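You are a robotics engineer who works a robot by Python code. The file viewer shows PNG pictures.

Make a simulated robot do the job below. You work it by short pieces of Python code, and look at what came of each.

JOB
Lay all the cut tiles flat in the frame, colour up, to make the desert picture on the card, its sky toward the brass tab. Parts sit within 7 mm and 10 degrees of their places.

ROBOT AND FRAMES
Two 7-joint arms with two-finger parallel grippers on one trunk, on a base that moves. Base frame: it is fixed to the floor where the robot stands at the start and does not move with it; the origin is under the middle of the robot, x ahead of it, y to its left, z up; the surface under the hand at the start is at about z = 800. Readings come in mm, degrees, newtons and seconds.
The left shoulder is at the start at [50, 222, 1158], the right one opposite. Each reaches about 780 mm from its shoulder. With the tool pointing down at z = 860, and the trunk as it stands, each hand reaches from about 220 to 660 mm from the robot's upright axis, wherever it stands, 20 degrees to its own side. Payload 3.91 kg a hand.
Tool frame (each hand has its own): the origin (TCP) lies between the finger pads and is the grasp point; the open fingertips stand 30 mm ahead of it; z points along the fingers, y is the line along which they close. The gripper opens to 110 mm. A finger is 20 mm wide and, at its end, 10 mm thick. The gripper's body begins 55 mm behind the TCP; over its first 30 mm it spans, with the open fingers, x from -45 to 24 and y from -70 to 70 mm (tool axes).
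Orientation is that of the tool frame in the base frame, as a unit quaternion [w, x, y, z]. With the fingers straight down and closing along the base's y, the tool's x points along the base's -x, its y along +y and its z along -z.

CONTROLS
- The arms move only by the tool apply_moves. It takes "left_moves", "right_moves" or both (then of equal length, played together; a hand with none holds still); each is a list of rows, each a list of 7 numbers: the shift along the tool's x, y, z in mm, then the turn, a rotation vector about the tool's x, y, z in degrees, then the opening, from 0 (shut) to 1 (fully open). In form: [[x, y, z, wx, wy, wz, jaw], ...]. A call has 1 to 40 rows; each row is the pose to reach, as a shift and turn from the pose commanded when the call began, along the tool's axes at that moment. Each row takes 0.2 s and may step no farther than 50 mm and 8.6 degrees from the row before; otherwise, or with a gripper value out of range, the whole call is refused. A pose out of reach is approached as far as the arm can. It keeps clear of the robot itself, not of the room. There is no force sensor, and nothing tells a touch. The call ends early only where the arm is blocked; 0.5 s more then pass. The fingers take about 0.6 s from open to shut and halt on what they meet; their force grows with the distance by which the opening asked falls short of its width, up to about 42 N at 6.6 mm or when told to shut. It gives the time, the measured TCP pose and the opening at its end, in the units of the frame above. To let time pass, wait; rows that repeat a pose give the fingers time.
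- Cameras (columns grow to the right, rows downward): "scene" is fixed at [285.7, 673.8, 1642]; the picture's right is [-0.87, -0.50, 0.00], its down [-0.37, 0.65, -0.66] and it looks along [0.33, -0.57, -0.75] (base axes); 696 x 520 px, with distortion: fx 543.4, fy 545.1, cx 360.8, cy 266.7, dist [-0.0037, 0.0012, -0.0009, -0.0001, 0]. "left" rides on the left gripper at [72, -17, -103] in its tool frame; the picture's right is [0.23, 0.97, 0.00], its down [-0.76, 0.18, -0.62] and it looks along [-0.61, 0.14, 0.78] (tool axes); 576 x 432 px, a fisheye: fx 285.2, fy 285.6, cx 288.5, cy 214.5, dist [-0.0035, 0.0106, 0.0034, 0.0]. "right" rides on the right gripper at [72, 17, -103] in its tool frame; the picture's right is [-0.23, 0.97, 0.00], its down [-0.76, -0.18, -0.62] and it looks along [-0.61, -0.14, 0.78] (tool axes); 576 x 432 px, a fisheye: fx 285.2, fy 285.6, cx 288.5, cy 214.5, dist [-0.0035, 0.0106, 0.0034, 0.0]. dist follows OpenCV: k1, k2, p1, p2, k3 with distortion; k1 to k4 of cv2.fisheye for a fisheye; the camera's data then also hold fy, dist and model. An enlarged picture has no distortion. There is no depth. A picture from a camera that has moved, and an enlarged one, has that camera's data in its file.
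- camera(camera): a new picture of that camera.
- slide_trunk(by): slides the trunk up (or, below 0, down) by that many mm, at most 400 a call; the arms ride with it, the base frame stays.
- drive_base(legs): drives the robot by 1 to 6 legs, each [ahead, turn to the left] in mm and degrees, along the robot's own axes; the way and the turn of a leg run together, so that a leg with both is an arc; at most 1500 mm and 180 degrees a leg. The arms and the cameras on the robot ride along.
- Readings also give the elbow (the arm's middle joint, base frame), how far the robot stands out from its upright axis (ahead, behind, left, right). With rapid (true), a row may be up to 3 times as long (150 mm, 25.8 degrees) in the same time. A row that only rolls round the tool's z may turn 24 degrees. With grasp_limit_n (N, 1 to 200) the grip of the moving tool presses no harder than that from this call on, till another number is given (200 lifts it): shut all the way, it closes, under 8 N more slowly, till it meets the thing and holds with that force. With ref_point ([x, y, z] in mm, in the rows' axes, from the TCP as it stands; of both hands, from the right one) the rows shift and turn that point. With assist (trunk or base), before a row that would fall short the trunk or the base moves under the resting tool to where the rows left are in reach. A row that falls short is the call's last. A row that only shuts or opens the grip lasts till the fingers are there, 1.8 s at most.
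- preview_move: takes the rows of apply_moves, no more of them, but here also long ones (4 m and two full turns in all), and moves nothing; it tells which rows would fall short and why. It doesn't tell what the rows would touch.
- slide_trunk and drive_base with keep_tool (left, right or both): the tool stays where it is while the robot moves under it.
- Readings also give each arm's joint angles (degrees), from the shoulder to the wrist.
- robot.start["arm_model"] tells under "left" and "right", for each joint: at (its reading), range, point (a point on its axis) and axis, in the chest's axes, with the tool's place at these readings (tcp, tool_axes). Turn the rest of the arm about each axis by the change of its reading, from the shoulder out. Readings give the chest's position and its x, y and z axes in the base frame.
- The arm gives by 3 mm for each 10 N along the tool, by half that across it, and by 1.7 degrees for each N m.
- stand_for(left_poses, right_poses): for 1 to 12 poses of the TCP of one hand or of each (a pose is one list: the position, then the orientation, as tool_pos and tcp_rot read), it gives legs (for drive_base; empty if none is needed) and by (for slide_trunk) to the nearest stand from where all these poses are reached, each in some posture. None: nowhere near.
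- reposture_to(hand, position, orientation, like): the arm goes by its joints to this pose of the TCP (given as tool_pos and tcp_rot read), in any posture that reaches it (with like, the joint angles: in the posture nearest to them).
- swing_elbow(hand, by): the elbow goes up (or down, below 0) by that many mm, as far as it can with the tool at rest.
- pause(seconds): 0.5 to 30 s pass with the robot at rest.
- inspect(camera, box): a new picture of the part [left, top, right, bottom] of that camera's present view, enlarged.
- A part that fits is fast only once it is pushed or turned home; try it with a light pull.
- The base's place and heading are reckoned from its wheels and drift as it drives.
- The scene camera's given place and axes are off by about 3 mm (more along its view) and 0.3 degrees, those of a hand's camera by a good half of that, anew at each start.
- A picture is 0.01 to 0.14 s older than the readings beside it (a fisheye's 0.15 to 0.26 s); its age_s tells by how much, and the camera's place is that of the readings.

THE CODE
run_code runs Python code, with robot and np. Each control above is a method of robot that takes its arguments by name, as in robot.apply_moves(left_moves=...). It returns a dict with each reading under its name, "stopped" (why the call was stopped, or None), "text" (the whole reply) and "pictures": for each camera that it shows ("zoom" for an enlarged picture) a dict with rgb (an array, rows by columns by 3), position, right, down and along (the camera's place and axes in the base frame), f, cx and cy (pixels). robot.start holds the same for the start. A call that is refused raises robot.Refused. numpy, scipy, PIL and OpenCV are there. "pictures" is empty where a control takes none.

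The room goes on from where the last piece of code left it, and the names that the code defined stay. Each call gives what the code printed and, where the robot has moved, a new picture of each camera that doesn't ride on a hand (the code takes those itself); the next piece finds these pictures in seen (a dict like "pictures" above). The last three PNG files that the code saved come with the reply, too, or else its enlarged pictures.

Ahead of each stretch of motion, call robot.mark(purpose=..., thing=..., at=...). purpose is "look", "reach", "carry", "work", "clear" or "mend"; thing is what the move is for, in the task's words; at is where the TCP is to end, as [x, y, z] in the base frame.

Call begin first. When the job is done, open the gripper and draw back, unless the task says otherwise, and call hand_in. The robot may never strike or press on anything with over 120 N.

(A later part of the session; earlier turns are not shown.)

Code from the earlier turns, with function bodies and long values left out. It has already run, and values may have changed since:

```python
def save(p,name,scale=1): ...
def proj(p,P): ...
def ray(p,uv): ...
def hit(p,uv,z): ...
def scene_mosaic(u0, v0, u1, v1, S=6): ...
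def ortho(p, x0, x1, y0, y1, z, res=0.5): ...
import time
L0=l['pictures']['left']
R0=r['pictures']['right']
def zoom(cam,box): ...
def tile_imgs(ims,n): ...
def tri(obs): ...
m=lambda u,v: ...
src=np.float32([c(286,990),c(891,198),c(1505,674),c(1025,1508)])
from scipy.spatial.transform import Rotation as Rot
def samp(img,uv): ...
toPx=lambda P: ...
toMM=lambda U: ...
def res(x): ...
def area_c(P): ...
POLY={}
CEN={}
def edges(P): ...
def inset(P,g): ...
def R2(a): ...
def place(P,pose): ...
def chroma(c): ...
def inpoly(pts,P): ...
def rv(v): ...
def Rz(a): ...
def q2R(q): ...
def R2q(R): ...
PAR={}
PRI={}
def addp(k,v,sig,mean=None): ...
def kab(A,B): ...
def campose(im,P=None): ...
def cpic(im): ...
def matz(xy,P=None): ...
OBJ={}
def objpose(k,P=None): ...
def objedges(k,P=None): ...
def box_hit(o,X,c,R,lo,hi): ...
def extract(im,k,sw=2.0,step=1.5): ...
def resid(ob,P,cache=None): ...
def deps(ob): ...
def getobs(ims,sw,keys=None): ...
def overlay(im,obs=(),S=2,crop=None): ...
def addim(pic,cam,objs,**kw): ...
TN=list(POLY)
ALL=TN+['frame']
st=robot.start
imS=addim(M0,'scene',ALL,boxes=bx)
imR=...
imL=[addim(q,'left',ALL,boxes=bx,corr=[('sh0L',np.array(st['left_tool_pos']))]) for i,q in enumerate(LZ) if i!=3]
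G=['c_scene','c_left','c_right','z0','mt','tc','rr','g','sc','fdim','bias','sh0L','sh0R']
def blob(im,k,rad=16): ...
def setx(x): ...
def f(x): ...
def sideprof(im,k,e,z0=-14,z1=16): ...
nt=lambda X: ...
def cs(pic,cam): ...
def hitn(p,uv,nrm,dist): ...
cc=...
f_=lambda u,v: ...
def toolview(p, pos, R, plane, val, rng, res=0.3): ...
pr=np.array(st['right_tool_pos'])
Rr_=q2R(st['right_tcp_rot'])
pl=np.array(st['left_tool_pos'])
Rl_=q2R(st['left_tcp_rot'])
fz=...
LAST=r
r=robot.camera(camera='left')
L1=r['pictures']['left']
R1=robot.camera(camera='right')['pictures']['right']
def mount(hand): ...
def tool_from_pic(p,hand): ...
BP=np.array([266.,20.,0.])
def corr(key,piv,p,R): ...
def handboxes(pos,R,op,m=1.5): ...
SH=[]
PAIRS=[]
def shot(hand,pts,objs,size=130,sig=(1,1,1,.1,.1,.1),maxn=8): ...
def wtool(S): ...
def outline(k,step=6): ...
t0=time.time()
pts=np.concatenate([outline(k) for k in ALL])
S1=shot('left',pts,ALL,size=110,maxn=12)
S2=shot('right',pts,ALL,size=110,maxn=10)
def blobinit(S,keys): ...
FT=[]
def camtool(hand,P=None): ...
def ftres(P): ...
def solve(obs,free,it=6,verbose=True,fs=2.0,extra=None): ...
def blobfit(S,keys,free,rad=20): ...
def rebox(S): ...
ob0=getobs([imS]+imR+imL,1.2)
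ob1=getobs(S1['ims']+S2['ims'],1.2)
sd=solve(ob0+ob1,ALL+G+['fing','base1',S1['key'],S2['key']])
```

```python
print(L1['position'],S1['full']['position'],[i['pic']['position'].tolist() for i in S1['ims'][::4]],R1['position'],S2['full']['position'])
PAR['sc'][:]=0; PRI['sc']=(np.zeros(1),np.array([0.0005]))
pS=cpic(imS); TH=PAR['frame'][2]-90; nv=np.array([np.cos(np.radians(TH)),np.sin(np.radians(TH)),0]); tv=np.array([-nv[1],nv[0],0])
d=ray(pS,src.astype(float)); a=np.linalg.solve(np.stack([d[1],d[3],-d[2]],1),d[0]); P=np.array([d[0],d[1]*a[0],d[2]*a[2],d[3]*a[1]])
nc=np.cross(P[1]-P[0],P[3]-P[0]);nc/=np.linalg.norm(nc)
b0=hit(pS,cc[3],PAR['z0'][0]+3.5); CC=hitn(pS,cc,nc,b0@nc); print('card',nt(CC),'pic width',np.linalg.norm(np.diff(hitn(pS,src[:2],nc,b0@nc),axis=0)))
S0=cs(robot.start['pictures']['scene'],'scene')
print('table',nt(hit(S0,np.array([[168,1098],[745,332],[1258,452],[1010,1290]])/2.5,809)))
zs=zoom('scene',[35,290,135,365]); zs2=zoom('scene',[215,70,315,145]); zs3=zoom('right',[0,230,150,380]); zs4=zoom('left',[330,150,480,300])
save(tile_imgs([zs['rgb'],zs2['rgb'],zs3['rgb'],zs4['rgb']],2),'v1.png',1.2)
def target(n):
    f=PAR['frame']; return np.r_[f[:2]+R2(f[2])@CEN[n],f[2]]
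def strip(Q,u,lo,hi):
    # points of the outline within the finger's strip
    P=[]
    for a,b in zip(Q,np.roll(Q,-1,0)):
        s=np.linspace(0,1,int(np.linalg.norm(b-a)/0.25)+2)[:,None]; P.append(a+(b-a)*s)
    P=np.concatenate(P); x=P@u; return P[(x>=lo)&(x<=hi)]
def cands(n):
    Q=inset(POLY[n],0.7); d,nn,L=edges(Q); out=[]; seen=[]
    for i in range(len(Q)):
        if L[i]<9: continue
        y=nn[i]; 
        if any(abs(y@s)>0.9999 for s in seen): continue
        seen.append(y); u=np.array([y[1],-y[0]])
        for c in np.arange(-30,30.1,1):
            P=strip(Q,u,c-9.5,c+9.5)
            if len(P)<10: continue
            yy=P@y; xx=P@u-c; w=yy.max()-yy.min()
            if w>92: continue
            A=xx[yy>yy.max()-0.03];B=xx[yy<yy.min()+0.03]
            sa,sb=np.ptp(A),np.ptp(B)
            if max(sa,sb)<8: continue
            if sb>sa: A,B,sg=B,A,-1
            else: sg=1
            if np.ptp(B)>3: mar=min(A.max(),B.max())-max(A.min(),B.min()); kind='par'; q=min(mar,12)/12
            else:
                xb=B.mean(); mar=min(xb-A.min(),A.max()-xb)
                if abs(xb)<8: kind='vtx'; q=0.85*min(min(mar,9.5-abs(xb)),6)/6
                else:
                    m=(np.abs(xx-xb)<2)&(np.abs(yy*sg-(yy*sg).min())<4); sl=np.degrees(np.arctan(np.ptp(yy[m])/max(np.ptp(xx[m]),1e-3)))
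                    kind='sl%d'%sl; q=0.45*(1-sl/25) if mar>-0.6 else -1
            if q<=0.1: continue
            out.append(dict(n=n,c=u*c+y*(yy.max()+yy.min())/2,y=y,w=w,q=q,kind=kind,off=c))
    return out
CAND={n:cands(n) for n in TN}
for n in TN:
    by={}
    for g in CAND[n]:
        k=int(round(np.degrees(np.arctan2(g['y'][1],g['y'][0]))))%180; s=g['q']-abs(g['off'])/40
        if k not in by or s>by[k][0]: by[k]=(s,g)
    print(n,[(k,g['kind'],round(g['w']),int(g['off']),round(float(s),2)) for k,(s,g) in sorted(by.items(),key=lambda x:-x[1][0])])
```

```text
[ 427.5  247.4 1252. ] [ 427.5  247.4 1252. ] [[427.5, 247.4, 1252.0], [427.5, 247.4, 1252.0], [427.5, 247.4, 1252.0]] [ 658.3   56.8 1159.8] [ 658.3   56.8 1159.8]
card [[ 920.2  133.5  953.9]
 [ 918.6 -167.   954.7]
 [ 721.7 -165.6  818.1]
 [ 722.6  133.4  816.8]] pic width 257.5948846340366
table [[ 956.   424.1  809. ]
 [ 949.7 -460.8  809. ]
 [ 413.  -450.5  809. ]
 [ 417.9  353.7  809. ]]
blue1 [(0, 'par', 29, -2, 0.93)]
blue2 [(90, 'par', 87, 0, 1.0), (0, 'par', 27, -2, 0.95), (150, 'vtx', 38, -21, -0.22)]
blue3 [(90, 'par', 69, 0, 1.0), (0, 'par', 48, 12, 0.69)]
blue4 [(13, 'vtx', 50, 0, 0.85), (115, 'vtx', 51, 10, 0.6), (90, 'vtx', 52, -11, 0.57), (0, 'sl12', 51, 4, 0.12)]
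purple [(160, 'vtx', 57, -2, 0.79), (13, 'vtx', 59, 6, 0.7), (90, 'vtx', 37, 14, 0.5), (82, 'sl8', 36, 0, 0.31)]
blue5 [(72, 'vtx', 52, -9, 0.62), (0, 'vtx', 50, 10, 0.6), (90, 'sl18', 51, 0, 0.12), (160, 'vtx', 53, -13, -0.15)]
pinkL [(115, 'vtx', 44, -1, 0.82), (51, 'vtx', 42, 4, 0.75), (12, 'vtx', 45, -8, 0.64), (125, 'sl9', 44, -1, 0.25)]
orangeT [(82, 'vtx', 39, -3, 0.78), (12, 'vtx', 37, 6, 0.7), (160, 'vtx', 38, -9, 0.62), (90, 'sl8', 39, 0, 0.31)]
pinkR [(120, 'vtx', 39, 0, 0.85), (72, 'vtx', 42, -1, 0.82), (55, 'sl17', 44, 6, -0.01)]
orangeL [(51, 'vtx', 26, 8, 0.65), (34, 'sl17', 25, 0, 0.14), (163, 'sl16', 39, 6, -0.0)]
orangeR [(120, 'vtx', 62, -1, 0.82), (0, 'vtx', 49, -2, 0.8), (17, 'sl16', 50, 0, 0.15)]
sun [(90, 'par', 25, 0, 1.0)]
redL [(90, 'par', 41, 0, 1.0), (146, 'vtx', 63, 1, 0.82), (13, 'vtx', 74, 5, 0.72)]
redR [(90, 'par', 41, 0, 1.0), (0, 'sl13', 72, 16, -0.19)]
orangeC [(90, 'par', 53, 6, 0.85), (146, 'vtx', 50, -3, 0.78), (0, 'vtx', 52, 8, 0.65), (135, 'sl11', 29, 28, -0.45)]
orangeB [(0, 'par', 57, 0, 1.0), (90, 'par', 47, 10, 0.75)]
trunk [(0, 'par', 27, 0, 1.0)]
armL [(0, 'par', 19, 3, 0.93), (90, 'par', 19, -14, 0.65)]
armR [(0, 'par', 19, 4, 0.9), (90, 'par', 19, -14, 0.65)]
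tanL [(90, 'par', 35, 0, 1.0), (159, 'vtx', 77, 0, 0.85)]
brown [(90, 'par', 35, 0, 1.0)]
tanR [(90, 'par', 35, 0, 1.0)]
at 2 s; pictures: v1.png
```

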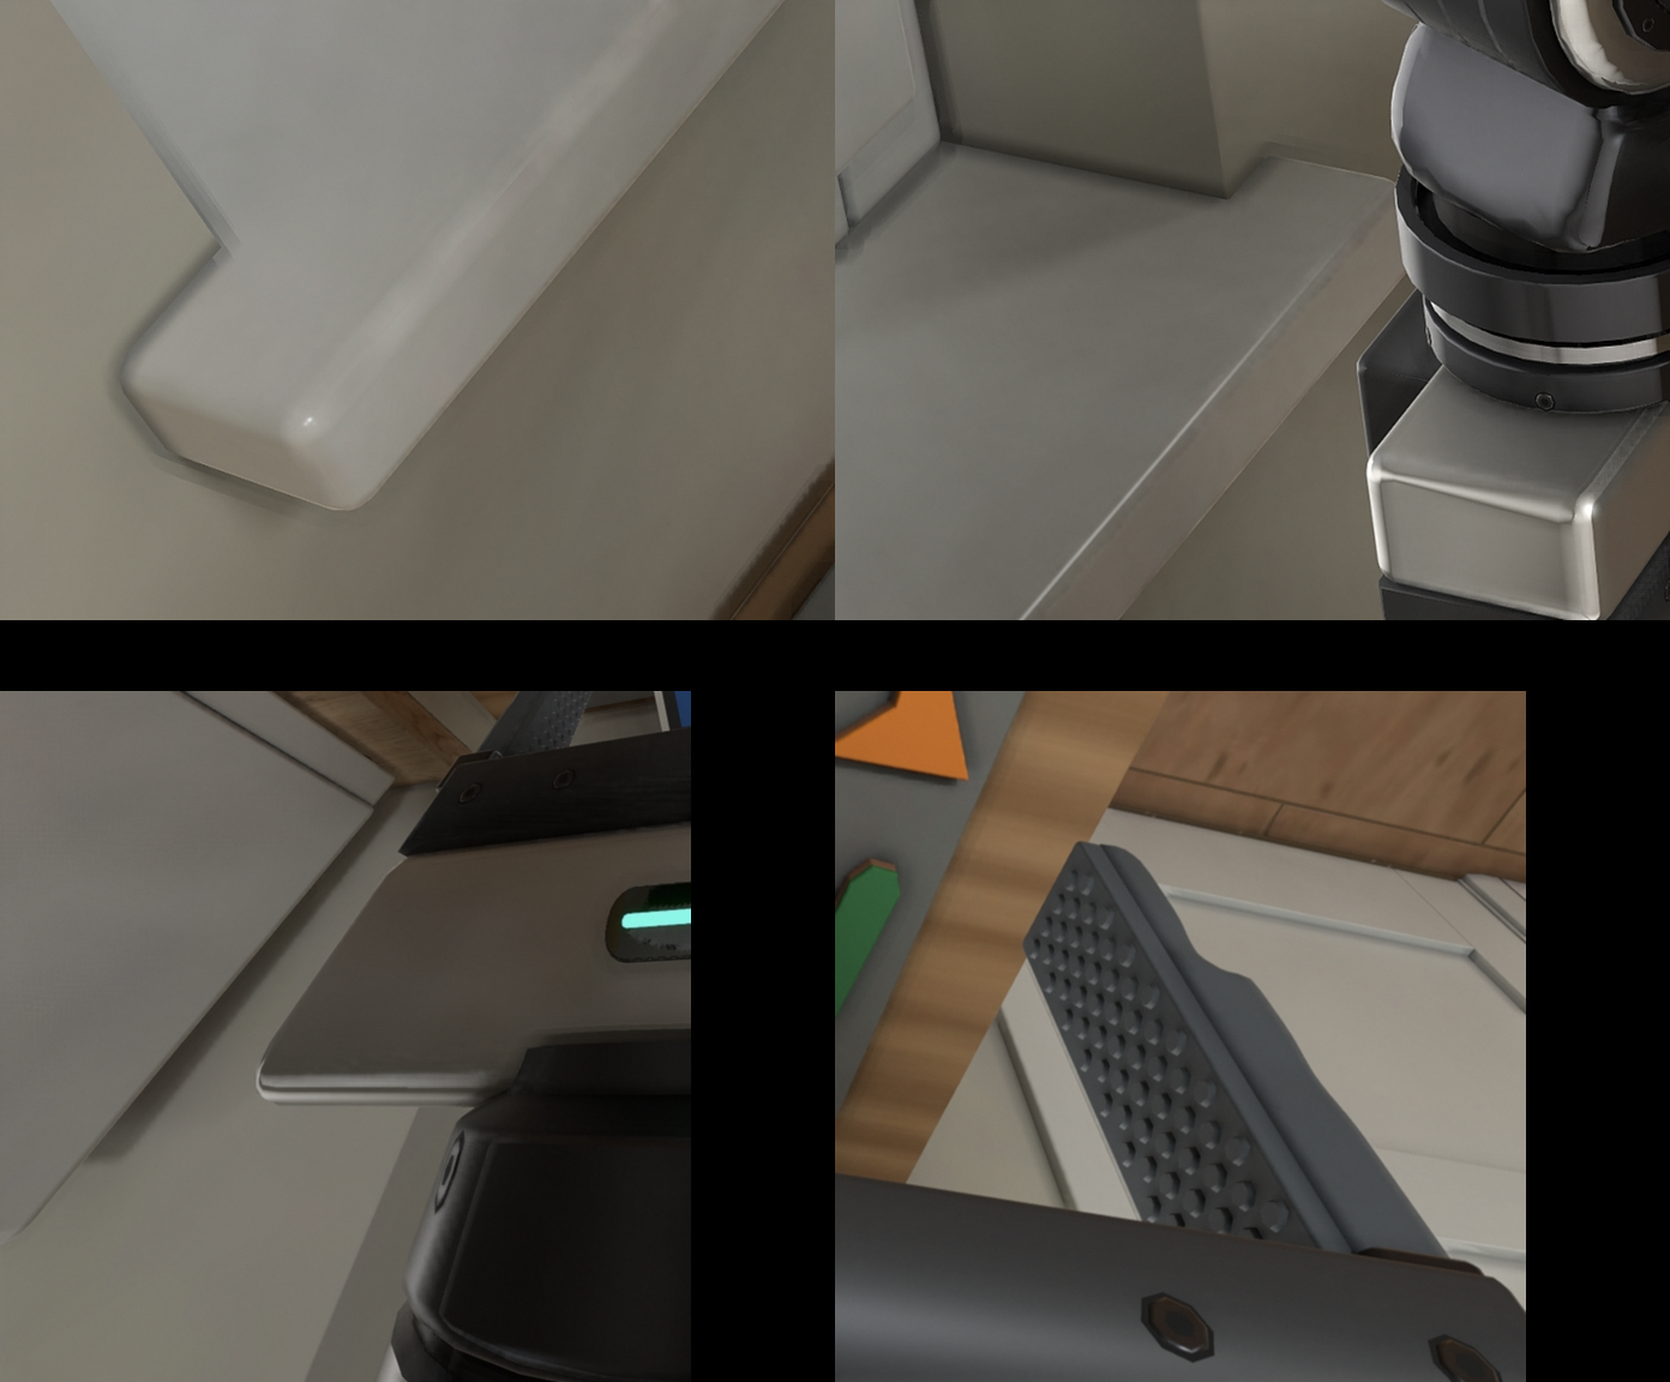

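```python
ps=cs(zs,'scene'); 
bk=hitn(ps,np.array([[122,380],[180,457]])/1.2,nv,958); print(nt(bk))
print(nt(hit(ps,np.array([305,425])/1.2,bk[0][2])),nt(hit(ps,np.array([355,505])/1.2,bk[1][2])))
print(nt(hitn(cs(zs2,'scene'),np.array([[1225-835,197],[1270-835,155]])/1.2,nv,958)))
AM=st['arm_model']
def fk(hand,q):
    m=AM[hand]; R=np.eye(3); t=np.zeros(3); pts=[]
    for i in range(7):
        a=np.array(m['axis'][i]);a=a/np.linalg.norm(a);p=np.array(m['point'][i]); pts.append(R@p+t)
        Ri=rv(a*(q[i]-m['at'][i])); t=t+R@(p-Ri@p); R=R@Ri
    return R@np.array(m['tcp'])+t,R@np.array(m['tool_axes']).T,pts
def chest(r=None):
    r=r or LAST; return corr('base1',BP,np.array(r['chest position'],float),np.array(r['chest axes']).T)
print(nt(chest()[0]))
def boxpts(lo,hi,s=6):
    g=[np.linspace(a,b,max(2,int(np.ceil((b-a)/s))+1)) for a,b in zip(lo,hi)]; X=np.stack(np.meshgrid(*g,indexing='ij'),-1).reshape(-1,3)
    return X[((X==np.array(lo))|(X==np.array(hi))).any(1)]
def cyl(r,z0,z1):
    a=np.linspace(0,2*np.pi,24,endpoint=False); return np.concatenate([np.c_[r*np.cos(a),r*np.sin(a),np.full(24,z)] for z in np.linspace(z0,z1,6)])
def handpts(hand,op):
    s=-1 if hand=='left' else 1
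    P=[boxpts([-24,-53,-105],[24,53,-55]),boxpts([-46,-30,-122],[-24,30,-72]),cyl(36,-160,-105),cyl(53,-230,-155),boxpts([56,s*17-18,-138],[98,s*17+22,-90]),boxpts([30,-12,-142],[60,22*s if s>0 else 12,-118])]
    for sg in(-1,1):
        a,b=sorted([sg*op/2,sg*(op/2+15)]);P.append(boxpts([-14,a,-55],[14,b,5]));a,b=sorted([sg*op/2,sg*(op/2+10)]);P.append(boxpts([-10,a,5],[10,b,30]))
    return np.concatenate(P)
def clearance(X):
    n=X@nv;t=X@tv;z=X[:,2]
    u=np.array([920-722,955-817.]);Lc=np.linalg.norm(u);u/=Lc
    s=(n-722)*u[0]+(z-817)*u[1]; h=-(n-722)*u[1]+(z-817)*u[0]
    dt=np.maximum(np.maximum(t-134.5,-168-t),0)
    dn=np.where(s<0,np.hypot(n-722,z-817),np.where(s>Lc,np.hypot(np.maximum(n-920,0),np.maximum(z-955,0)),np.maximum(h,0)))
    dc=np.hypot(dt,dn)
    ds=np.hypot(np.maximum(SILL[0]-n,0),np.maximum(np.maximum(SILL[1]-z,z-SILL[2]),0))
    dk=np.hypot(np.maximum(t+460,0),np.maximum(z-890,0))
    return dict(card=dc.min(),sill=ds.min(),wall=(955-n).min(),counter=dk.min())
```

```text
[[958.  349.3 993.9]
 [958.  349.2 970. ]]
[922.3 346.2 993.9] [922.6 347.  970. ]
[[ 958.  -322.9  997.4]
 [ 958.  -349.   995.2]]
[ 252.7  -22.4 1157.7]
at 2 s; pictures: none, as the robot has not moved
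```

```python
SILL=(918,965,999)
def Rtool(psi):  # psi: world heading of the tool's +x (camera side); fingers down
    c,s=np.cos(np.radians(psi)),np.sin(np.radians(psi)); return np.array([[c,s,0],[s,-c,0],[0,0,-1.]])
def heading(R): return np.degrees(np.arctan2(R[1,0],R[0,0]))
wrap=lambda a:(a+180)%360-180
def gpose(g,pose):
    y=R2(pose[2])@g['y']*g['flip']; c=pose[:2]+R2(pose[2])@g['c']; return c,np.degrees(np.arctan2(y[1],y[0]))+90
def forearm(hand,c,z=850,lift=25):
    cp,cR=chest(); sh=cp+cR@np.array([50,222.2*(1 if hand=='left' else -1),0]); w=np.r_[c,z+190]; d=w-sh; D=np.linalg.norm(d); d/=D
    a=(298**2-288.6**2+D*D)/(2*D); r=np.sqrt(max(298**2-a*a,0)); side=np.cross([0,0,1.],d); side/=np.linalg.norm(side); up=np.cross(d,side)
    e=sh+a*d+r*(side*(1 if hand=='left' else -1)*np.cos(np.radians(lift))+up*np.sin(np.radians(lift))); f=w-e
    return np.degrees(np.arctan2(f[1],f[0])),D
def polydist(P,Q):
    # distance of points P to polygon Q (0 inside)
    d,nn,L=edges(Q); v=P[:,None]-Q[None]; s=np.clip((v*d).sum(-1),0,L); D=np.linalg.norm(v-s[...,None]*d,axis=-1).min(1)
    return np.where(inpoly(P,Q),-D,D)
def fingerpts(c,psi,a,b):
    R=Rtool(psi)[:2,:2]; X=np.stack(np.meshgrid(np.linspace(-10,10,11),np.linspace(a,b,7)),-1).reshape(-1,2)
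    return np.r_[X,X*[1,-1]]@R.T+c
TQ={n:place(inset(POLY[n],0.7),target(n)) for n in TN}
def evalg(g,hand):
    n=g['n']; c,psi=gpose(g,PAR[n]); c2,psi2=gpose(g,target(n)); op=g['w']+12
    ph,D=forearm(hand,c); ph2,D2=forearm(hand,c2); j1=wrap(psi-ph); j2=wrap(psi2-ph2)
    cl=clearance(handpts(hand,op)@Rtool(psi).T+np.r_[c,PAR['z0'][0]+36])
    F=fingerpts(c,psi,g['w']/2,op/2+10); near={k:polydist(F,place(POLY[k],PAR[k])).min() for k in TN if k!=n and np.linalg.norm(PAR[k][:2]-c)<130}
    own=polydist(fingerpts(c,psi,op/2,op/2+10),place(POLY[n],PAR[n])).min()
    F2=fingerpts(c2,psi2,g['w']/2-0.5,g['w']/2+3+10); nb=frozenset(k for k in TN if k!=n and np.linalg.norm(target(k)[:2]-c2)<140 and polydist(F2,TQ[k]).min()<1.0)
    fl=(F2-PAR['frame'][:2])@R2(PAR['frame'][2]); rim=(np.abs(fl)>[129.5,89.5]).any()
    return dict(g,hand=hand,psi=ph+j1,psi2=ph2+j2,j=(j1,j2),D=D,cl=cl,near={k:v for k,v in near.items() if v<4},own=own,nb=nb,rim=rim)
OPT={}
for n in TN:
    hand='left' if PAR[n][1]>70 else 'right'; OPT[n]=[]
    for g in CAND[n]:
        if abs(g['off'])>26 or (g['q']-abs(g['off'])/40<0.25): continue
        for fl in(1,-1):
            e=evalg(dict(g,flip=fl),hand); OPT[n].append(e)
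def ang(g): return int(round(np.degrees(np.arctan2(g['y'][1],g['y'][0]))))%180
def desc(e): return '%s a%d f%d %s w%.0f off%d psi %.0f>%.0f j %.0f>%.0f D%.0f cl %s near %s nb %s%s'%(e['n'],ang(e),e['flip'],e['kind'],e['w'],e['off'],e['psi']-TH,e['psi2']-TH,*e['j'],e['D'],{k:int(v) for k,v in e['cl'].items() if v<25},{k:int(v) for k,v in e['near'].items()},sorted(e['nb']),' rim' if e['rim'] else '')
for n in TN:
    by={}
    for e in OPT[n]:
        s=e['q']-abs(e['off'])/40-max(0,12-min(e['cl'].values()))/10; k=(ang(e),e['flip'])
        if k not in by or s>by[k][0]: by[k]=(s,e)
    for k,(s,e) in sorted(by.items(),key=lambda x:-x[1][0]): print('%.2f'%s,desc(e))
```

```text
cl {} near {} nb ['blue4', 'blue5'] rim
0.70 purple a13 f1 vtx w59 off6 psi 15>13 j -38>-95 D398 cl {} near {} nb ['blue4', 'blue5'] rim
0.70 purple a13 f-1 vtx w59 off6 psi 195>193 j 142>85 D398 cl {} near {} nb ['blue4', 'blue5'] rim
0.50 purple a90 f1 vtx w37 off14 psi -88>270 j -141>165 D407 cl {} near {'blue3': 3} nb ['blue5', 'orangeT', 'pinkR'] rim
0.50 purple a90 f-1 vtx w37 off14 psi 92>90 j 39>-15 D407 cl {} near {'blue3': 3} nb ['blue5', 'orangeT', 'pinkR'] rim
0.31 purple a82 f1 sl8 w36 off0 psi 84>82 j 33>-24 D405 cl {} near {'blue3': 3} nb ['orangeT'] rim
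0.31 purple a82 f-1 sl8 w36 off0 psi -96>262 j -147>156 D405 cl {} near {'blue3': 3} nb ['orangeT'] rim
0.62 blue5 a72 f1 vtx w52 off-9 psi 100>72 j 68>-30 D449 cl {} near {} nb ['orangeR', 'pinkR'] rim
0.62 blue5 a72 f-1 vtx w52 off-9 psi -80>252 j -112>150 D449 cl {} near {} nb ['orangeR', 'pinkR'] rim
0.60 blue5 a0 f1 vtx w50 off10 psi -152>180 j -180>80 D466 cl {} near {'orangeL': 2} nb ['orangeT', 'pinkR', 'purple'] rim
0.60 blue5 a0 f-1 vtx w50 off10 psi 28>-0 j 0>-100 D466 cl {} near {'orangeL': 2} nb ['orangeT', 'pinkR', 'purple'] rim
0.64 pinkL a12 f1 vtx w45 off-8 psi 84>192 j 38>94 D461 cl {'card': 15} near {} nb ['armR', 'blue4', 'orangeL', 'orangeT', 'purple']
0.64 pinkL a12 f-1 vtx w45 off-8 psi -96>12 j -142>-86 D461 cl {'card': 15} near {} nb ['armR', 'blue4', 'orangeL', 'orangeT', 'purple']
-0.25 pinkL a115 f1 vtx w44 off-1 psi 187>-65 j 144>-161 D464 cl {'card': 1} near {'orangeL': 0} nb ['blue4', 'orangeL', 'sun']
-0.25 pinkL a115 f-1 vtx w44 off-1 psi 7>115 j -36>19 D464 cl {'card': 1} near {'orangeL': 0} nb ['blue4', 'orangeL', 'sun']
-0.45 pinkL a51 f1 vtx w42 off4 psi -57>51 j -101>-47 D468 cl {'card': 0} near {} nb ['blue4', 'orangeL', 'orangeT', 'purple']
-0.45 pinkL a51 f-1 vtx w42 off4 psi 123>231 j 79>133 D468 cl {'card': 0} near {} nb ['blue4', 'orangeL', 'orangeT', 'purple']
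0.78 orangeT a82 f1 vtx w39 off-3 psi 189>262 j 109>164 D287 cl {} near {} nb ['pinkL', 'purple', 'sun']
0.78 orangeT a82 f-1 vtx w39 off-3 psi 9>82 j -71>-16 D287 cl {} near {} nb ['pinkL', 'purple', 'sun']
0.70 orangeT a12 f1 vtx w37 off6 psi -61>12 j -142>-87 D292 cl {} near {} nb ['blue5', 'pinkL', 'pinkR', 'purple']
0.70 orangeT a12 f-1 vtx w37 off6 psi 119>192 j 38>93 D292 cl {} near {} nb ['blue5', 'pinkL', 'pinkR', 'purple']
0.62 orangeT a160 f1 vtx w38 off-9 psi 87>160 j 4>60 D288 cl {} near {'armR': 1} nb ['blue4', 'pinkL', 'pinkR', 'purple']
0.62 orangeT a160 f-1 vtx w38 off-9 psi -93>-20 j -176>-120 D288 cl {} near {'armR': 1} nb ['blue4', 'pinkL', 'pinkR', 'purple']
0.31 orangeT a90 f1 sl8 w39 off0 psi 17>90 j -63>-8 D290 cl {} near {} nb ['pinkL', 'pinkR', 'purple', 'sun']
0.31 orangeT a90 f-1 sl8 w39 off0 psi 197>270 j 117>172 D290 cl {} near {} nb ['pinkL', 'pinkR', 'purple', 'sun']
0.62 pinkR a120 f-1 vtx w39 off3 psi -104>-60 j -128>-156 D546 cl {'card': 10} near {} nb ['blue5', 'orangeR', 'orangeT', 'purple']
0.20 pinkR a72 f1 vtx w42 off-8 psi -152>252 j -175>157 D547 cl {'card': 7} near {} nb ['blue5', 'orangeR', 'sun']
-0.27 pinkR a120 f1 vtx w39 off0 psi 76>120 j 52>24 D547 cl {'card': 0, 'sill': 21} near {} nb ['blue5', 'orangeR', 'orangeT', 'purple']
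-0.38 pinkR a72 f-1 vtx w42 off-1 psi 28>72 j 6>-23 D553 cl {'card': 3, 'sill': 0, 'wall': 8} near {} nb ['blue5', 'orangeR', 'sun']
0.65 orangeL a51 f1 vtx w26 off8 psi -127>231 j -166>141 D456 cl {} near {} nb ['orangeC', 'pinkL', 'redL']
0.65 orangeL a51 f-1 vtx w26 off8 psi 53>51 j 14>-39 D456 cl {} near {} nb ['orangeC', 'pinkL', 'redL']
0.82 orangeR a120 f1 vtx w62 off-1 psi -149>-60 j -106>21 D352 cl {} near {} nb ['pinkR', 'redR'] rim
0.82 orangeR a120 f-1 vtx w62 off-1 psi 31>-240 j 74>-159 D352 cl {} near {} nb ['pinkR', 'redR'] rim
0.80 orangeR a0 f1 vtx w49 off-2 psi 92>-180 j 132>-95 D345 cl {} near {} nb ['pinkR', 'sun'] rim
0.80 orangeR a0 f-1 vtx w49 off-2 psi -88>0 j -48>85 D345 cl {} near {} nb ['pinkR', 'sun'] rim
1.00 sun a90 f1 par w25 off0 psi -82>-90 j -41>-2 D471 cl {} near {} nb ['orangeT', 'pinkL', 'pinkR', 'redL', 'redR']
1.00 sun a90 f-1 par w25 off0 psi 98>90 j 139>178 D471 cl {} near {} nb ['orangeT', 'pinkL', 'pinkR', 'redL', 'redR']
1.00 redL a90 f1 par w41 off0 psi -25>90 j -65>7 D363 cl {} near {} nb ['brown', 'orangeL', 'sun', 'tanR']
1.00 redL a90 f-1 par w41 off0 psi 155>-90 j 115>-173 D363 cl {} near {} nb ['brown', 'orangeL', 'sun', 'tanR']
0.82 redL a146 f1 vtx w63 off1 psi 212>-34 j 173>-115 D368 cl {} near {} nb ['orangeC', 'redR', 'tanR']
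0.82 redL a146 f-1 vtx w63 off1 psi 32>146 j -7>65 D368 cl {} near {} nb ['orangeC', 'redR', 'tanR']
0.72 redL a13 f1 vtx w74 off5 psi 79>193 j 38>113 D356 cl {} near {} nb ['brown', 'orangeC', 'redR']
0.72 redL a13 f-1 vtx w74 off5 psi -101>13 j -142>-67 D356 cl {} near {} nb ['brown', 'orangeC', 'redR']
1.00 redR a90 f1 par w41 off0 psi -112>90 j -171>8 D249 cl {} near {} nb ['orangeR', 'sun', 'tanR']
1.00 redR a90 f-1 par w41 off0 psi 68>-90 j 9>-172 D249 cl {} near {} nb ['orangeR', 'sun', 'tanR']
0.85 orangeC a90 f1 par w53 off6 psi -204>90 j -139>175 D346 cl {} near {} nb ['armR', 'brown', 'redL']
0.85 orangeC a90 f-1 par w53 off6 psi -24>-90 j 41>-5 D346 cl {} near {} nb ['armR', 'brown', 'redL']
0.78 orangeC a146 f1 vtx w50 off-3 psi -148>-214 j -80>-127 D340 cl {} near {} nb ['armR', 'redL', 'trunk']
0.78 orangeC a146 f-1 vtx w50 off-3 psi 32>-34 j 100>53 D340 cl {} near {} nb ['armR', 'redL', 'trunk']
0.65 orangeC a0 f1 vtx w52 off8 psi 66>0 j 135>87 D333 cl {} near {} nb ['orangeL', 'redL', 'trunk']
0.65 orangeC a0 f-1 vtx w52 off8 psi -114>-180 j -45>-93 D333 cl {} near {} nb ['orangeL', 'redL', 'trunk']
1.00 orangeB a0 f1 par w57 off0 psi -157>-180 j -107>-98 D406 cl {'card': 21} near {} nb ['trunk'] rim
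1.00 orangeB a0 f-1 par w57 off0 psi 23>-0 j 73>82 D406 cl {'card': 21} near {} nb ['trunk'] rim
0.75 orangeB a90 f1 par w47 off10 psi 113>90 j 165>172 D409 cl {} near {} nb ['armL', 'blue1', 'tanL']
0.75 orangeB a90 f-1 par w47 off10 psi -67>-90 j -15>-8 D409 cl {} near {} nb ['armL', 'blue1', 'tanL']
1.00 trunk a0 f1 par w27 off0 psi -185>-180 j -162>-88 D475 cl {} near {} nb ['armL', 'armR', 'blue2', 'orangeC']
1.00 trunk a0 f-1 par w27 off0 psi -5>0 j 18>92 D475 cl {} near {} nb ['armL', 'armR', 'blue2', 'orangeC']
0.93 armL a0 f1 par w19 off3 psi -107>0 j -40>91 D209 cl {} near {} nb ['blue1', 'blue2']
0.93 armL a0 f-1 par w19 off3 psi 73>-180 j 140>-89 D209 cl {} near {} nb ['blue1', 'blue2']
0.65 armL a90 f1 par w19 off-14 psi -17>90 j 58>178 D214 cl {} near {} nb ['blue2', 'orangeB', 'trunk']
0.65 armL a90 f-1 par w19 off-14 psi -197>-90 j -122>-2 D214 cl {} near {} nb ['blue2', 'orangeB', 'trunk']
0.90 armR a0 f1 par w19 off4 psi 69>-0 j -26>-96 D221 cl {} near {} nb ['blue3', 'blue4', 'orangeL', 'pinkL']
0.90 armR a0 f-1 par w19 off4 psi 249>180 j 154>84 D221 cl {} near {} nb ['blue3', 'blue4', 'orangeL', 'pinkL']
0.65 armR a90 f1 par w19 off-14 psi -21>270 j -113>179 D244 cl {} near {} nb ['blue3', 'orangeC', 'trunk']
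0.65 armR a90 f-1 par w19 off-14 psi 159>90 j 67>-1 D244 cl {} near {} nb ['blue3', 'orangeC', 'trunk']
0.88 tanL a90 f-1 par w35 off4 psi -119>-90 j -110>-17 D566 cl {'sill': 11} near {} nb ['orangeB'] rim
0.88 tanL a90 f1 par w35 off5 psi 61>90 j 70>163 D565 cl {'sill': 12} near {} nb ['orangeB'] rim
0.85 tanL a159 f1 vtx w77 off0 psi 130>-201 j 139>-128 D565 cl {'sill': 11} near {} nb ['brown', 'orangeB'] rim
-0.35 tanL a159 f-1 vtx w77 off0 psi -50>-21 j -41>52 D565 cl {'sill': 0, 'wall': 11} near {} nb ['brown', 'orangeB'] rim
1.00 brown a90 f-1 par w35 off0 psi 174>-90 j 166>-163 D560 cl {'sill': 23} near {} nb ['orangeC', 'redL'] rim
-0.20 brown a90 f1 par w35 off0 psi -6>90 j -14>17 D560 cl {'sill': 0, 'wall': 14} near {} nb ['orangeC', 'redL'] rim
-0.20 tanR a90 f1 par w35 off0 psi 16>90 j 35>160 D560 cl {'card': 0, 'sill': 0, 'wall': 8} near {'tanL': 2} nb ['redR'] rim
-0.20 tanR a90 f-1 par w35 off0 psi -164>-90 j -145>-20 D560 cl {'card': 0, 'sill': 14} near {'tanL': 2} nb ['redR'] rim
at 2 s; pictures: none, as the robot has not moved
```

```python
def cands(n):
    Q=inset(POLY[n],0.7); d,nn,L=edges(Q); out=[]; seen=[]
    for i in range(len(Q)):
        if L[i]<9: continue
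        y=nn[i]
        if any(abs(y@s)>0.9999 for s in seen): continue
        seen.append(y); u=np.array([y[1],-y[0]])
        for c in np.arange(-30,30.1,1):
            P=strip(Q,u,c-9.5,c+9.5)
            if len(P)<10: continue
            yy=P@y; xx=P@u-c; w=yy.max()-yy.min()
            if w>99: continue
            A=xx[yy>yy.max()-0.03];B=xx[yy<yy.min()+0.03]
            sa,sb=np.ptp(A),np.ptp(B)
            if max(sa,sb)<8: continue
            if sb>sa: A,B,sg=B,A,-1
            else: sg=1
            if np.ptp(B)>3: mar=min(A.max(),B.max())-max(A.min(),B.min()); kind='par'; q=min(mar,12)/12
            else:
                xb=B.mean(); mar=min(xb-A.min(),A.max()-xb)
                if abs(xb)<8: kind='vtx'; q=0.85*min(9.5-abs(xb),5)/5*(0.6+0.4*min(mar,6)/6) if mar>-0.5 else -1
                else:
                    m=(np.abs(xx-xb)<2)&(np.abs(yy*sg-(yy*sg).min())<4); sl=np.degrees(np.arctan(np.ptp(yy[m])/max(np.ptp(xx[m]),1e-3)))
                    kind='sl%d'%sl; q=0.45*(1-sl/25) if mar>-0.6 else -1
            if q<=0.1: continue
            out.append(dict(n=n,c=u*c+y*(yy.max()+yy.min())/2,y=y,w=w,q=q,kind=kind,off=c))
    return out
CAND={n:cands(n) for n in TN}; OPT={}
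for n in TN:
    hand='left' if PAR[n][1]>70 else 'right'; by={}
    for g in CAND[n]:
        if abs(g['off'])>22 or (g['q']-abs(g['off'])/40<0.15): continue
        for fl in(1,-1):
            e=evalg(dict(g,flip=fl),hand); mc=min(e['cl'].values())
            if mc<8 or max(np.abs(e['j']))>167 or e['own']<3: continue
            e['s']=e['q']-abs(e['off'])/40-max(0,14-mc)/20-max(0,max(np.abs(e['j']))-145)/80
            k=(ang(e),fl,e['nb'],frozenset(e['near']))
            if k not in by or e['s']>by[k]['s']: by[k]=e
    OPT[n]=sorted(by.values(),key=lambda e:-e['s'])[:14]
print({n:len(v) for n,v in OPT.items()})
for n in('tanR','brown','pinkR','pinkL'):
    for e in OPT[n][:3]: print('%.2f'%e['s'],desc(e))
import random
def cost(order,ret=False):
    done=set(); tot=0; psi={'left':TH-180,'right':TH+180}; cur='right'; out=[]
    for n in order:
        best=None
        for e in OPT[n]:
            c=2.2*(1-e['s'])+(1.0 if e['nb']&done else 0)+(abs(e['psi']-psi[e['hand']])+abs(e['psi2']-e['psi']))/500+sum(2.0 for k in e['near'] if k not in done)
            if best is None or c<best[0]: best=(c,e)
        c,e=best; tot+=c+(0.7 if e['hand']!=cur else 0); cur=e['hand']; psi[cur]=e['psi2']; out.append((e,bool(e['nb']&done))); done.add(n)
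    return (tot,out) if ret else tot
res_=[]
t0=time.time()
for rep in range(4):
    o=TN[:];random.shuffle(o);c=cost(o);b=(c,o)
    N=25000
    for it in range(N):
        T=0.5*(1-it/N)+0.02; o2=o[:]; i=random.randrange(22); L_=random.choice([1,1,1,2,3,5]); seg=o2[i:i+L_]; del o2[i:i+L_]; j=random.randrange(len(o2)+1); o2[j:j]=seg
        c2=cost(o2)
        if c2<c or random.random()<np.exp((c-c2)/T): o,c=o2,c2
        if c<b[0]: b=(c,o)
    res_.append(b)
res_.sort(); print([round(b[0],2) for b in res_],time.time()-t0)
for e,dr in cost(res_[0][1],True)[1]: print(e['hand'][0],'DROP' if dr else 'set ','%.2f'%e['s'],desc(e))
```

```text
{'blue1': 9, 'blue2': 4, 'blue3': 8, 'blue4': 12, 'purple': 14, 'blue5': 7, 'pinkL': 4, 'orangeT': 14, 'pinkR': 1, 'orangeL': 6, 'orangeR': 10, 'sun': 4, 'redL': 11, 'redR': 3, 'orangeC': 11, 'orangeB': 11, 'trunk': 10, 'armL': 7, 'armR': 14, 'tanL': 4, 'brown': 2, 'tanR': 1}
0.18 tanR a0 f1 vtx w98 off-13 psi 106>-180 j 126>-107 D553 cl {'card': 15, 'sill': 19} near {} nb ['brown', 'redL', 'redR'] rim
0.74 brown a90 f-1 par w35 off0 psi 174>-90 j 166>-163 D560 cl {'sill': 23} near {} nb ['orangeC', 'redL'] rim
0.26 brown a90 f-1 par w35 off21 psi 174>-90 j 160>-163 D540 cl {} near {} nb ['orangeC'] rim
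0.46 pinkR a120 f-1 vtx w39 off3 psi -104>-60 j -128>-156 D546 cl {'card': 10} near {} nb ['blue5', 'orangeR', 'orangeT', 'purple']
0.65 pinkL a12 f1 vtx w45 off-8 psi 84>192 j 38>94 D461 cl {'card': 15} near {} nb ['armR', 'blue4', 'orangeL', 'orangeT', 'purple']
0.65 pinkL a12 f-1 vtx w45 off-8 psi -96>12 j -142>-86 D461 cl {'card': 15} near {} nb ['armR', 'blue4', 'orangeL', 'orangeT', 'purple']
0.61 pinkL a12 f1 vtx w45 off-7 psi 84>192 j 38>94 D461 cl {'card': 16} near {} nb ['armR', 'blue4', 'orangeL', 'orangeT']
[np.float64(26.55), np.float64(26.55), np.float64(26.59), np.float64(26.64)] 30.04678750038147
r set  0.44 redR a45 f-1 vtx w58 off-2 psi 203>45 j 142>-36 D246 cl {} near {} nb ['orangeR', 'redL', 'tanR']
r set  0.78 orangeT a82 f-1 vtx w39 off-3 psi 9>82 j -71>-16 D287 cl {} near {} nb ['pinkL', 'purple', 'sun']
r set  0.65 orangeL a51 f-1 vtx w26 off8 psi 53>51 j 14>-39 D456 cl {} near {} nb ['orangeC', 'pinkL', 'redL']
r set  0.74 brown a90 f-1 par w35 off0 psi 174>-90 j 166>-163 D560 cl {'sill': 23} near {} nb ['orangeC', 'redL'] rim
r set  0.80 purple a160 f-1 vtx w57 off-2 psi -17>-20 j -69>-127 D401 cl {} near {} nb ['blue4', 'blue5'] rim
l set  0.78 orangeC a146 f1 vtx w50 off-3 psi -148>-214 j -80>-127 D340 cl {} near {} nb ['armR', 'redL', 'trunk']
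l set  0.82 armL a0 f1 par w19 off7 psi -107>-0 j -41>92 D211 cl {} near {} nb ['blue1', 'blue2']
l set  0.90 blue1 a90 f-1 par w95 off4 psi 4>-90 j 58>7 D276 cl {} near {} nb ['orangeB'] rim
l set  0.81 orangeR a0 f-1 vtx w49 off-1 psi -88>-0 j -47>84 D344 cl {} near {} nb ['pinkR', 'sun'] rim
l DROP 0.18 tanR a0 f1 vtx w98 off-13 psi 106>-180 j 126>-107 D553 cl {'card': 15, 'sill': 19} near {} nb ['brown', 'redL', 'redR'] rim
l set  0.81 tanL a90 f-1 par w35 off0 psi -119>-90 j -111>-17 D568 cl {'sill': 10} near {} nb ['orangeB'] rim
l set  0.60 blue4 a115 f1 vtx w51 off10 psi -66>-245 j -34>-138 D461 cl {} near {} nb ['blue3', 'pinkL'] rim
l set  1.00 orangeB a0 f1 par w57 off0 psi -157>-180 j -107>-98 D406 cl {'card': 21} near {} nb ['trunk'] rim
l DROP 1.00 sun a90 f1 par w25 off0 psi -82>-90 j -41>-2 D471 cl {} near {} nb ['orangeT', 'pinkL', 'pinkR', 'redL', 'redR']
l set  0.88 trunk a0 f-1 par w27 off-5 psi -5>-0 j 18>93 D471 cl {} near {} nb ['armR', 'blue2', 'blue3']
l DROP 0.95 blue2 a0 f-1 par w27 off-2 psi 9>-180 j 97>-79 D235 cl {} near {} nb ['armL', 'blue1', 'trunk']
r DROP 1.00 redL a90 f1 par w41 off0 psi -25>90 j -65>7 D363 cl {} near {} nb ['brown', 'orangeL', 'sun', 'tanR']
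r DROP 0.65 pinkL a12 f1 vtx w45 off-8 psi 84>192 j 38>94 D461 cl {'card': 15} near {} nb ['armR', 'blue4', 'orangeL', 'orangeT', 'purple']
r set  0.90 blue3 a90 f1 par w69 off-4 psi 154>90 j 94>-12 D346 cl {} near {} nb ['armR'] rim
r set  0.61 blue5 a72 f1 vtx w52 off-8 psi 100>72 j 68>-30 D450 cl {} near {} nb ['pinkR'] rim
r DROP 0.80 armR a0 f1 par w19 off8 psi 69>-0 j -25>-97 D219 cl {} near {} nb ['blue3', 'blue4', 'orangeL', 'pinkL']
r DROP 0.46 pinkR a120 f-1 vtx w39 off3 psi -104>-60 j -128>-156 D546 cl {'card': 10} near {} nb ['blue5', 'orangeR', 'orangeT', 'purple']
at 2 s; pictures: none, as the robot has not moved
```

```python
PLAN=cost(res_[0][1],True)[1]
CMD={}
for S in(S1,S2):
    p,R=wtool(S); CMD[S['hand']]=dict(p=p,R=Rtool(heading(R)) if False else R,psi=heading(R),op=110.)
    print(S['hand'],nt(p),np.degrees(Rot.from_matrix(Rtool(heading(R)).T@R).as_rotvec()).round(2),heading(R)-TH)
CMD['right']['psi']=TH+180+wrap(CMD['right']['psi']-TH-180); CMD['left']['psi']=TH-180+wrap(CMD['left']['psi']-TH+180)
def sm(x): x=np.clip(x,0,1); return x*x*(3-2*x)
def path(p0,psi0,p1,psi1,up0=14,up1=0,h0=30,h1=30,via=None,rot=(0.05,0.93),vmax=42):
    p0=np.array(p0,float);p1=np.array(p1,float);Z=np.array([0,0,1.]); a=p0+Z*up0;b=p1+Z*up1
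    C=[a,a+(Z*h0 if np.isscalar(h0) else h0)]+[np.array(v,float) for v in(via or [])]+[b+(Z*h1 if np.isscalar(h1) else h1),b]
    s=np.linspace(0,1,400); from scipy.special import comb; n=len(C)-1
    B=sum(comb(n,i)*(s**i*(1-s)**(n-i))[:,None]*C[i] for i in range(n+1))
    al=np.r_[0,np.cumsum(np.linalg.norm(np.diff(B,axis=0),axis=1))]; al/=al[-1]
    x=np.clip((al-rot[0])/(rot[1]-rot[0]),0,1); ps=psi0+(psi1-psi0)*(0.7*x+0.3*sm(x))
    P=np.r_[np.linspace(p0,a,20),B,np.linspace(b,p1,20)]; ps=np.r_[np.full(20,psi0),ps,np.full(20,psi1)]
    dl=np.linalg.norm(np.diff(P,axis=0),axis=1); cum=np.r_[0,np.cumsum(dl)]; rem=cum[-1]-cum
    v=np.minimum(vmax,np.minimum(10+1.0*cum[1:],5+0.9*rem[1:]))
    u=np.r_[0,np.cumsum(np.maximum(dl/v,np.abs(np.diff(ps))/8.3))]; N=int(np.ceil(u[-1])); uu=np.linspace(0,u[-1],N+1)[1:]
    return np.stack([np.interp(uu,u,P[:,i]) for i in range(3)],1),np.interp(uu,u,ps)
def mkrows(hand,P,ps,ops,tilt1=None,start=None):
    # tilt1: small world-frame tilt (rotation vector, deg) of the commanded tool at the end
    c=start or CMD[hand]; t0=np.degrees(Rot.from_matrix(c['R']@Rtool(c['psi']).T).as_rotvec()); t1=t0 if tilt1 is None else np.array(tilt1,float)
    rows=[];ops=np.broadcast_to(ops,len(P)); Rs=[]
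    for i,(p,a,o) in enumerate(zip(P,ps,ops)):
        f=min(1,(i+1)/max(1,len(P)-1)) if len(P)>6 else 1; R=rv(t0+(t1-t0)*f)@Rtool(a); Rs.append(R)
        w=np.degrees(Rot.from_matrix(c['R'].T@R).as_rotvec())
        rows.append(list(c['R'].T@(p-c['p']))+list(w)+[float(np.clip(o/110,0,1))])
    return [[float(x) for x in r] for r in rows],Rs
def pathclear(hand,P,ps,op,tile=None):
    hp=handpts(hand,op); hp=hp if tile is None else np.r_[hp,tile]; out={}
    for p,a in zip(P,ps):
        for k,v in clearance(hp@Rtool(a).T+p).items(): out[k]=min(out.get(k,1e9),round(float(v),1))
    return out
def coarse(P,ps,k=3):
    i=list(range(len(P)-1,-1,-k))[::-1]; return P[i],ps[i]
def prev(hand,P,ps,op=60):
    rows,_=mkrows(hand,P,ps,op,[0,0,0]); return robot.preview_move(**{hand+'_moves':rows})
ZT=lambda:PAR['z0'][0]+10; ZF=lambda:PAR['z0'][0]+PAR['fdim'][3]
def tryplan(e,dpsi=(0,0)):
    hand=e['hand'];c=CMD[hand]; a,_=gpose(e,PAR[e['n']]); b,_=gpose(e,target(e['n']))
    A=np.r_[a,ZT()+26];B=np.r_[b,ZF()+36]
    P1,s1=coarse(*path(c['p'],c['psi'],A,e['psi']+dpsi[0],up1=10)); P2,s2=coarse(*path(A,e['psi']+dpsi[0],B,e['psi2']+dpsi[1],up1=10))
    return prev(hand,np.r_[P1,P2],np.r_[s1,s2])
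for g in CAND['redR']:
    if g['kind']=='par' and g['off']==0:
        e=evalg(dict(g,flip=-1),'right'); print(desc(e)); eR=e; r=tryplan(e); print(r)
print(tryplan(PLAN[0][0])['text']); print(tryplan(PLAN[3][0])['text'])
```

```text
left [ 521.1  186.  1148.1] [ 0.09  0.08 -0.  ] -180.35736973439145
right [ 716.9  -73.1 1057.8] [ 0.06  0.08 -0.  ] -180.47383308053728
redR a90 f-1 par w41 off0 psi 68>-90 j 9>-172 D249 cl {} near {} nb ['orangeR', 'sun', 'tanR']
{'stopped': None, 'text': 'right hand would fall short: row 10, 11, 12, 13, 14 (row 10: joint 7 at its end (1 is at the shoulder); short by 13.0 mm and 84.0 degrees; another posture of the arm reaches the last pose; with assist the robot looks for a place from which the rows are in reach)', 'right hand would fall short': 'row 10, 11, 12, 13, 14 (row 10: joint 7 at its end (1 is at the shoulder); short by 13.0 mm and 84.0 degrees; another posture of the arm reaches the last pose; with assist the robot looks for a place from which the rows are in reach)', 'pictures': {}}
every row is in reach
right hand would fall short: row 12, 13, 14, 15, 16 (row 12: joint 7 at its end (1 is at the shoulder); short by 9.0 mm and 119.0 degrees; another posture of the arm reaches the last pose; with assist the robot looks for a place from which the rows are in reach)
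at 2 s; pictures: scene
```

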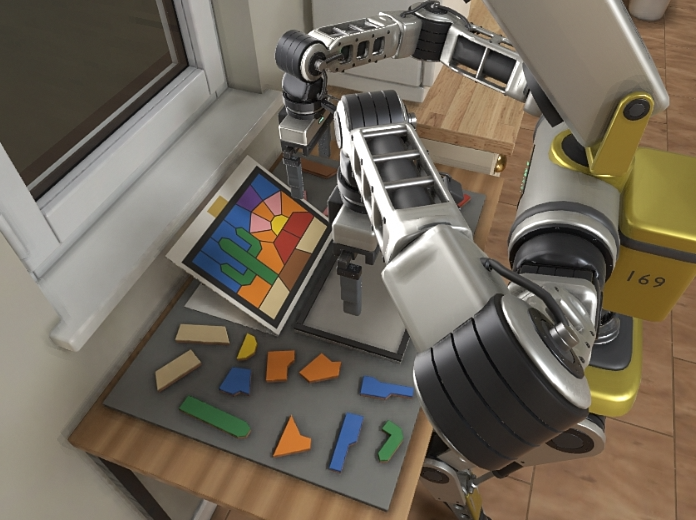

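```python
def mkrows(hand,P,ps,ops,tilt1=None,start=None):
    c=start or CMD[hand]; t0=np.degrees(Rot.from_matrix(c['R']@Rtool(c['psi']).T).as_rotvec()); t1=t0 if tilt1 is None else np.array(tilt1,float)
    rows=[];ops=np.broadcast_to(ops,len(P)); Rs=[]
    for i,(p,a,o) in enumerate(zip(P,ps,ops)):
        f=min(1,(i+1)/max(1,len(P)-1)) if len(P)>6 else 1; R=rv(t0+(t1-t0)*f)@Rtool(a); Rs.append(R)
        w=np.degrees(Rot.from_matrix(c['R'].T@R).as_rotvec()); want=-(a-c['psi']); th=np.linalg.norm(w)
        if th>1e-6: w=min([w/th*(th+360*k) for k in(-1,0,1)],key=lambda x:abs(x[2]-want))
        rows.append(list(c['R'].T@(p-c['p']))+list(w)+[float(np.clip(o/110,0,1))])
    return [[float(x) for x in r] for r in rows],Rs
print(tryplan(eR)['text'])
for e,dr in PLAN: print(e['n'],tryplan(e)['text'][:230])
```

```text
every row is in reach
redR every row is in reach
orangeT every row is in reach
orangeL every row is in reach
brown every row is in reach
purple every row is in reach
orangeC left hand would fall short: row 5, 6, 7, 8 (row 5: joint 1, 2 at its end (1 is at the shoulder); short by 32.0 mm and 6.0 degrees; another posture of the arm reaches the last pose; with assist the robot looks for a place from whic
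armL left hand would fall short: row 3, 4, 5, 6, 7, 8, 9, 10, 11 (row 3: joint 4 at its end (1 is at the shoulder); short by 71.0 mm and 21.0 degrees; another posture of the arm reaches the last pose; with assist the robot looks for a 
blue1 left hand would fall short: row 12, 13, 14, 15 (row 12: joint 1, 2 at its end (1 is at the shoulder); short by 28.0 mm and 8.0 degrees; another posture of the arm reaches the last pose; with assist the robot looks for a place from
orangeR left hand would fall short: row 9, 10 (row 9: joint 1, 2 at its end (1 is at the shoulder); short by 8.0 mm and 3.0 degrees; another posture of the arm reaches the last pose; with assist the robot looks for a place from which the 
tanR left hand would fall short: row 10, 11, 12, 13, 14, 15, 16, 17, 18, 19, 20, 21, 22, 23, 24, 25, 26 (row 10: joint 1, 2 at its end (1 is at the shoulder); short by 8.0 mm and 5.0 degrees; another posture of the arm reaches the last
tanL left hand would fall short: row 4, 5, 6, 7, 8, 9, 10 (row 4: joint 1, 2 at its end (1 is at the shoulder); short by 56.0 mm and 8.0 degrees; the last pose is in reach with the trunk moved by 50.0 mm; with assist the robot looks fo
blue4 left hand would fall short: row 6, 10, 11, 12, 13, 14, 15 (row 6: joint 1, 2 at its end (1 is at the shoulder); short by 15.0 mm and 1.0 degrees; another posture of the arm reaches the last pose; with assist the robot looks for a 
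orangeB left hand would fall short: row 4, 5, 6, 7, 8 (row 4: joint 1, 2 at its end (1 is at the shoulder); short by 13.0 mm and 0.0 degrees; another posture of the arm reaches the last pose; with assist the robot looks for a place from w
sun left hand would fall short: row 5, 6, 7, 8, 9 (row 5: joint 1, 2 at its end (1 is at the shoulder); short by 11.0 mm and 3.0 degrees; another posture of the arm reaches the last pose; with assist the robot looks for a place from w
trunk left hand would fall short: row 12, 13, 14 (row 12: joint 1, 2 at its end (1 is at the shoulder); short by 100.0 mm and 1.0 degrees; another posture of the arm reaches the last pose; with assist the robot looks for a place from wh
blue2 left hand would fall short: row 5, 6, 7, 8, 11, 12, 13, 14, 15, 16, 17, 18 (row 5: joint 4 at its end (1 is at the shoulder); short by 20.0 mm and 16.0 degrees; another posture of the arm reaches the last pose; with assist the rob
redL every row is in reach
pinkL every row is in reach
blue3 every row is in reach
blue5 every row is in reach
armR every row is in reach
pinkR every row is in reach
at 2 s; pictures: scene
```

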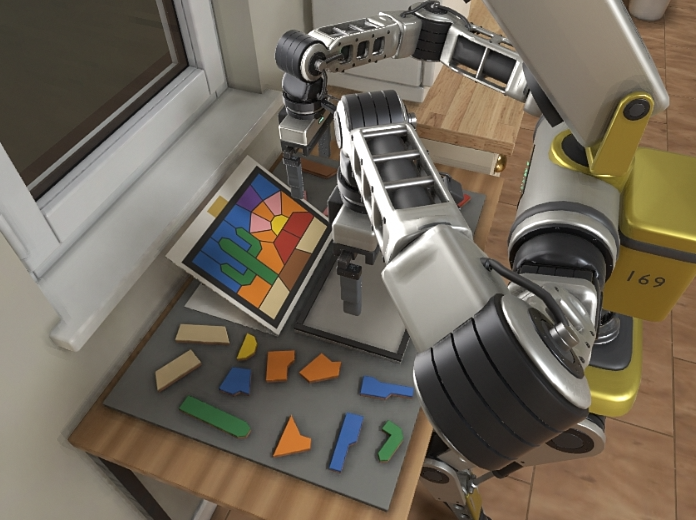

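```python
LOG=[]
def run(hand,P,ps,ops,tilt1=None,**kw):
    global LAST
    rows,Rs=mkrows(hand,P,ps,ops,tilt1); assert len(rows)<=40,len(rows)
    r=robot.apply_moves(**{hand+'_moves':rows},**kw); LAST=r
    CMD[hand]=dict(p=np.array(P[-1],float),R=Rs[-1],psi=float(ps[-1]),op=float(np.broadcast_to(ops,len(P))[-1]))
    pm,Rm=corr('base1',BP,np.array(r[hand+'_tool_pos']),q2R(r[hand+'_tcp_rot']))
    print('run %s %d rows t=%.1f stop=%s read-cmd'%(hand,len(rows),r['t'],r['stopped']),(pm-P[-1]).round(1),np.degrees(Rot.from_matrix(Rm@Rs[-1].T).as_rotvec()).round(2),'op',r[hand+'_opening'],'j',r[hand+'_joint angles'],'chest z',r['chest position'][2])
    extra=[l for l in r['text'].split('\n') if ':' not in l or l.split(':')[0] not in st]
    if extra: print(extra)
    assert not r['stopped'],r['stopped']
    return r
def tobase(p):
    s=PAR['base1']; return [round(float(x),1) for x in BP+rv(s[3:]).T@(np.array(p,float)-BP-s[:3])]
WORD=dict(blue1='blue sky tile',blue2='blue sky tile',blue3='blue sky tile',blue4='blue sky tile',blue5='blue sky tile',purple='purple sky tile',pinkL='pink ray tile',pinkR='pink ray tile',orangeT='orange ray tile',orangeL='orange ray tile',orangeR='orange ray tile',orangeC='orange tile',orangeB='orange tile',sun='yellow sun tile',redL='red tile',redR='red tile',trunk='green cactus tile',armL='green cactus tile',armR='green cactus tile',tanL='sand tile',tanR='sand tile',brown='brown tile')
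e=eR; hand='right'; c=CMD[hand]; a,_=gpose(e,PAR['redR']); A=np.r_[a,ZT()+30+14]
P,ps=path(c['p'],c['psi'],A,e['psi'],up0=0,h0=0,h1=70)
ops=np.interp(np.arange(len(P)),[0,len(P)-4],[110,e['w']+14])
print(len(P),pathclear(hand,P,ps,110),prev(hand,P,ps)['text'])
robot.mark(purpose='reach',thing=WORD['redR'],at=tobase(A-[0,0,18]))
r=run(hand,P,ps,ops,[0,0,0])
```

```text
17 {'card': 145.2, 'sill': 202.0, 'wall': 195.3, 'counter': 98.2} every row is in reach
run right 17 rows t=5.5 stop=None read-cmd [-2.5 -0.9 -0.4] [-0.07  0.07  0.14] op 55.0 j [67.5, 85.9, -93.6, 139.5, -111.3, 74.8, -11.5] chest z 1157.9
["right joints allow a turn about the tool's z of: [180.0, -160.0]"]
at 6 s; pictures: scene
```

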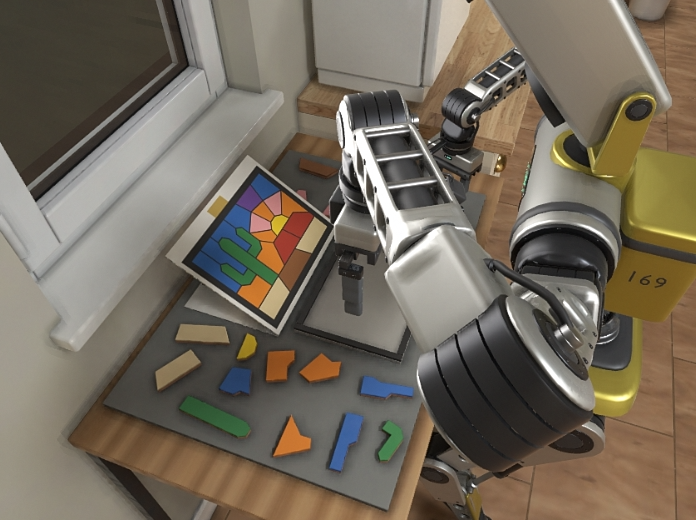

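```python
def visible(): return [k for k in OBJ if OBJ[k].get('on',True)]
def nearpts(c,keys,rad):
    X=np.concatenate([outline(k,4) for k in keys]); return X[np.linalg.norm(X[:,:2]-np.asarray(c)[:2],axis=1)<rad]
def perr(S):
    p,R=wtool(S); c=S['cmd']; return (p-c['p']),np.degrees(Rot.from_matrix(R@c['R'].T).as_rotvec())
def look(hand,rad=130,size=150,maxn=5,init=None,free=(),sws=(3,1.5,1.0),cen=None):
    c=CMD[hand]; keys=[k for k in visible() if k=='frame' or np.linalg.norm(PAR[k][:2]-c['p'][:2])<rad+90]
    S=shot(hand,nearpts(c['p'] if cen is None else cen,keys,rad),keys,size=size,maxn=maxn,sig=(1.5,1.5,1.5,.15,.15,.15)); S['cmd']=dict(c)
    fit(S,free,sws); return S
def fit(S,free=(),sws=(3,1.5,1.0),keys=None):
    for i,sw in enumerate(sws):
        rebox(S); ob=getobs(S['ims'],sw,keys); sd=solve(ob,[S['key']]+list(free),fs=6 if sw>2 else 2,verbose=i==len(sws)-1,it=8)
    S['ob']=ob; S['sd']=sd; dp,dr=perr(S)
    print(S['key'],'true-read',PAR[S['key']].round(2),'true-cmd',dp.round(2),dr.round(2),'sd',sd[S['key']].round(2))
def show(S,name='v1.png',n=3,sc=1): save(tile_imgs([overlay(i,S['ob'],1) for i in S['ims']]+[S['full']['rgb']],n),name,sc)
S=look('right'); show(S)
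def tipviews(hand,op):
    o,Rc=camtool(hand); p=robot.camera(camera=hand)['pictures'][hand]; q=dict(p); q.update(position=o,right=Rc[:,0],down=Rc[:,1],along=Rc[:,2]); out=[];zz=[]
    for sy in(-1,1):
        u=proj(q,np.array([0,sy*op/2,25.])); z=zoom(hand,[u[0]-45,u[1]-45,u[0]+45,u[1]+45]); z=dict(z); z.update(position=o,right=Rc[:,0],down=Rc[:,1],along=Rc[:,2]); zz.append(z)
        out.append(toolview(z,np.zeros(3),np.eye(3),'y',sy*(op/2+PAR['fing'][1]),(-20,20,10,40),0.05))
    return out,zz
tvw,tz=tipviews('right',LAST['right_opening']); save(tile_imgs(tvw+[z['rgb'] for z in tz],2),'v2.png')
```

```text
n 64 med|r| 0.270 frac>0.5 0.22
sh2 true-read [ 0.51  0.11  1.75  0.05 -0.02  0.27] true-cmd [-0.4  -1.1   2.19] [-0.04  0.17  0.23] sd [0.14 0.43 0.3  0.15 0.14 0.14]
at 6 s; pictures: v1.png, v2.png
```

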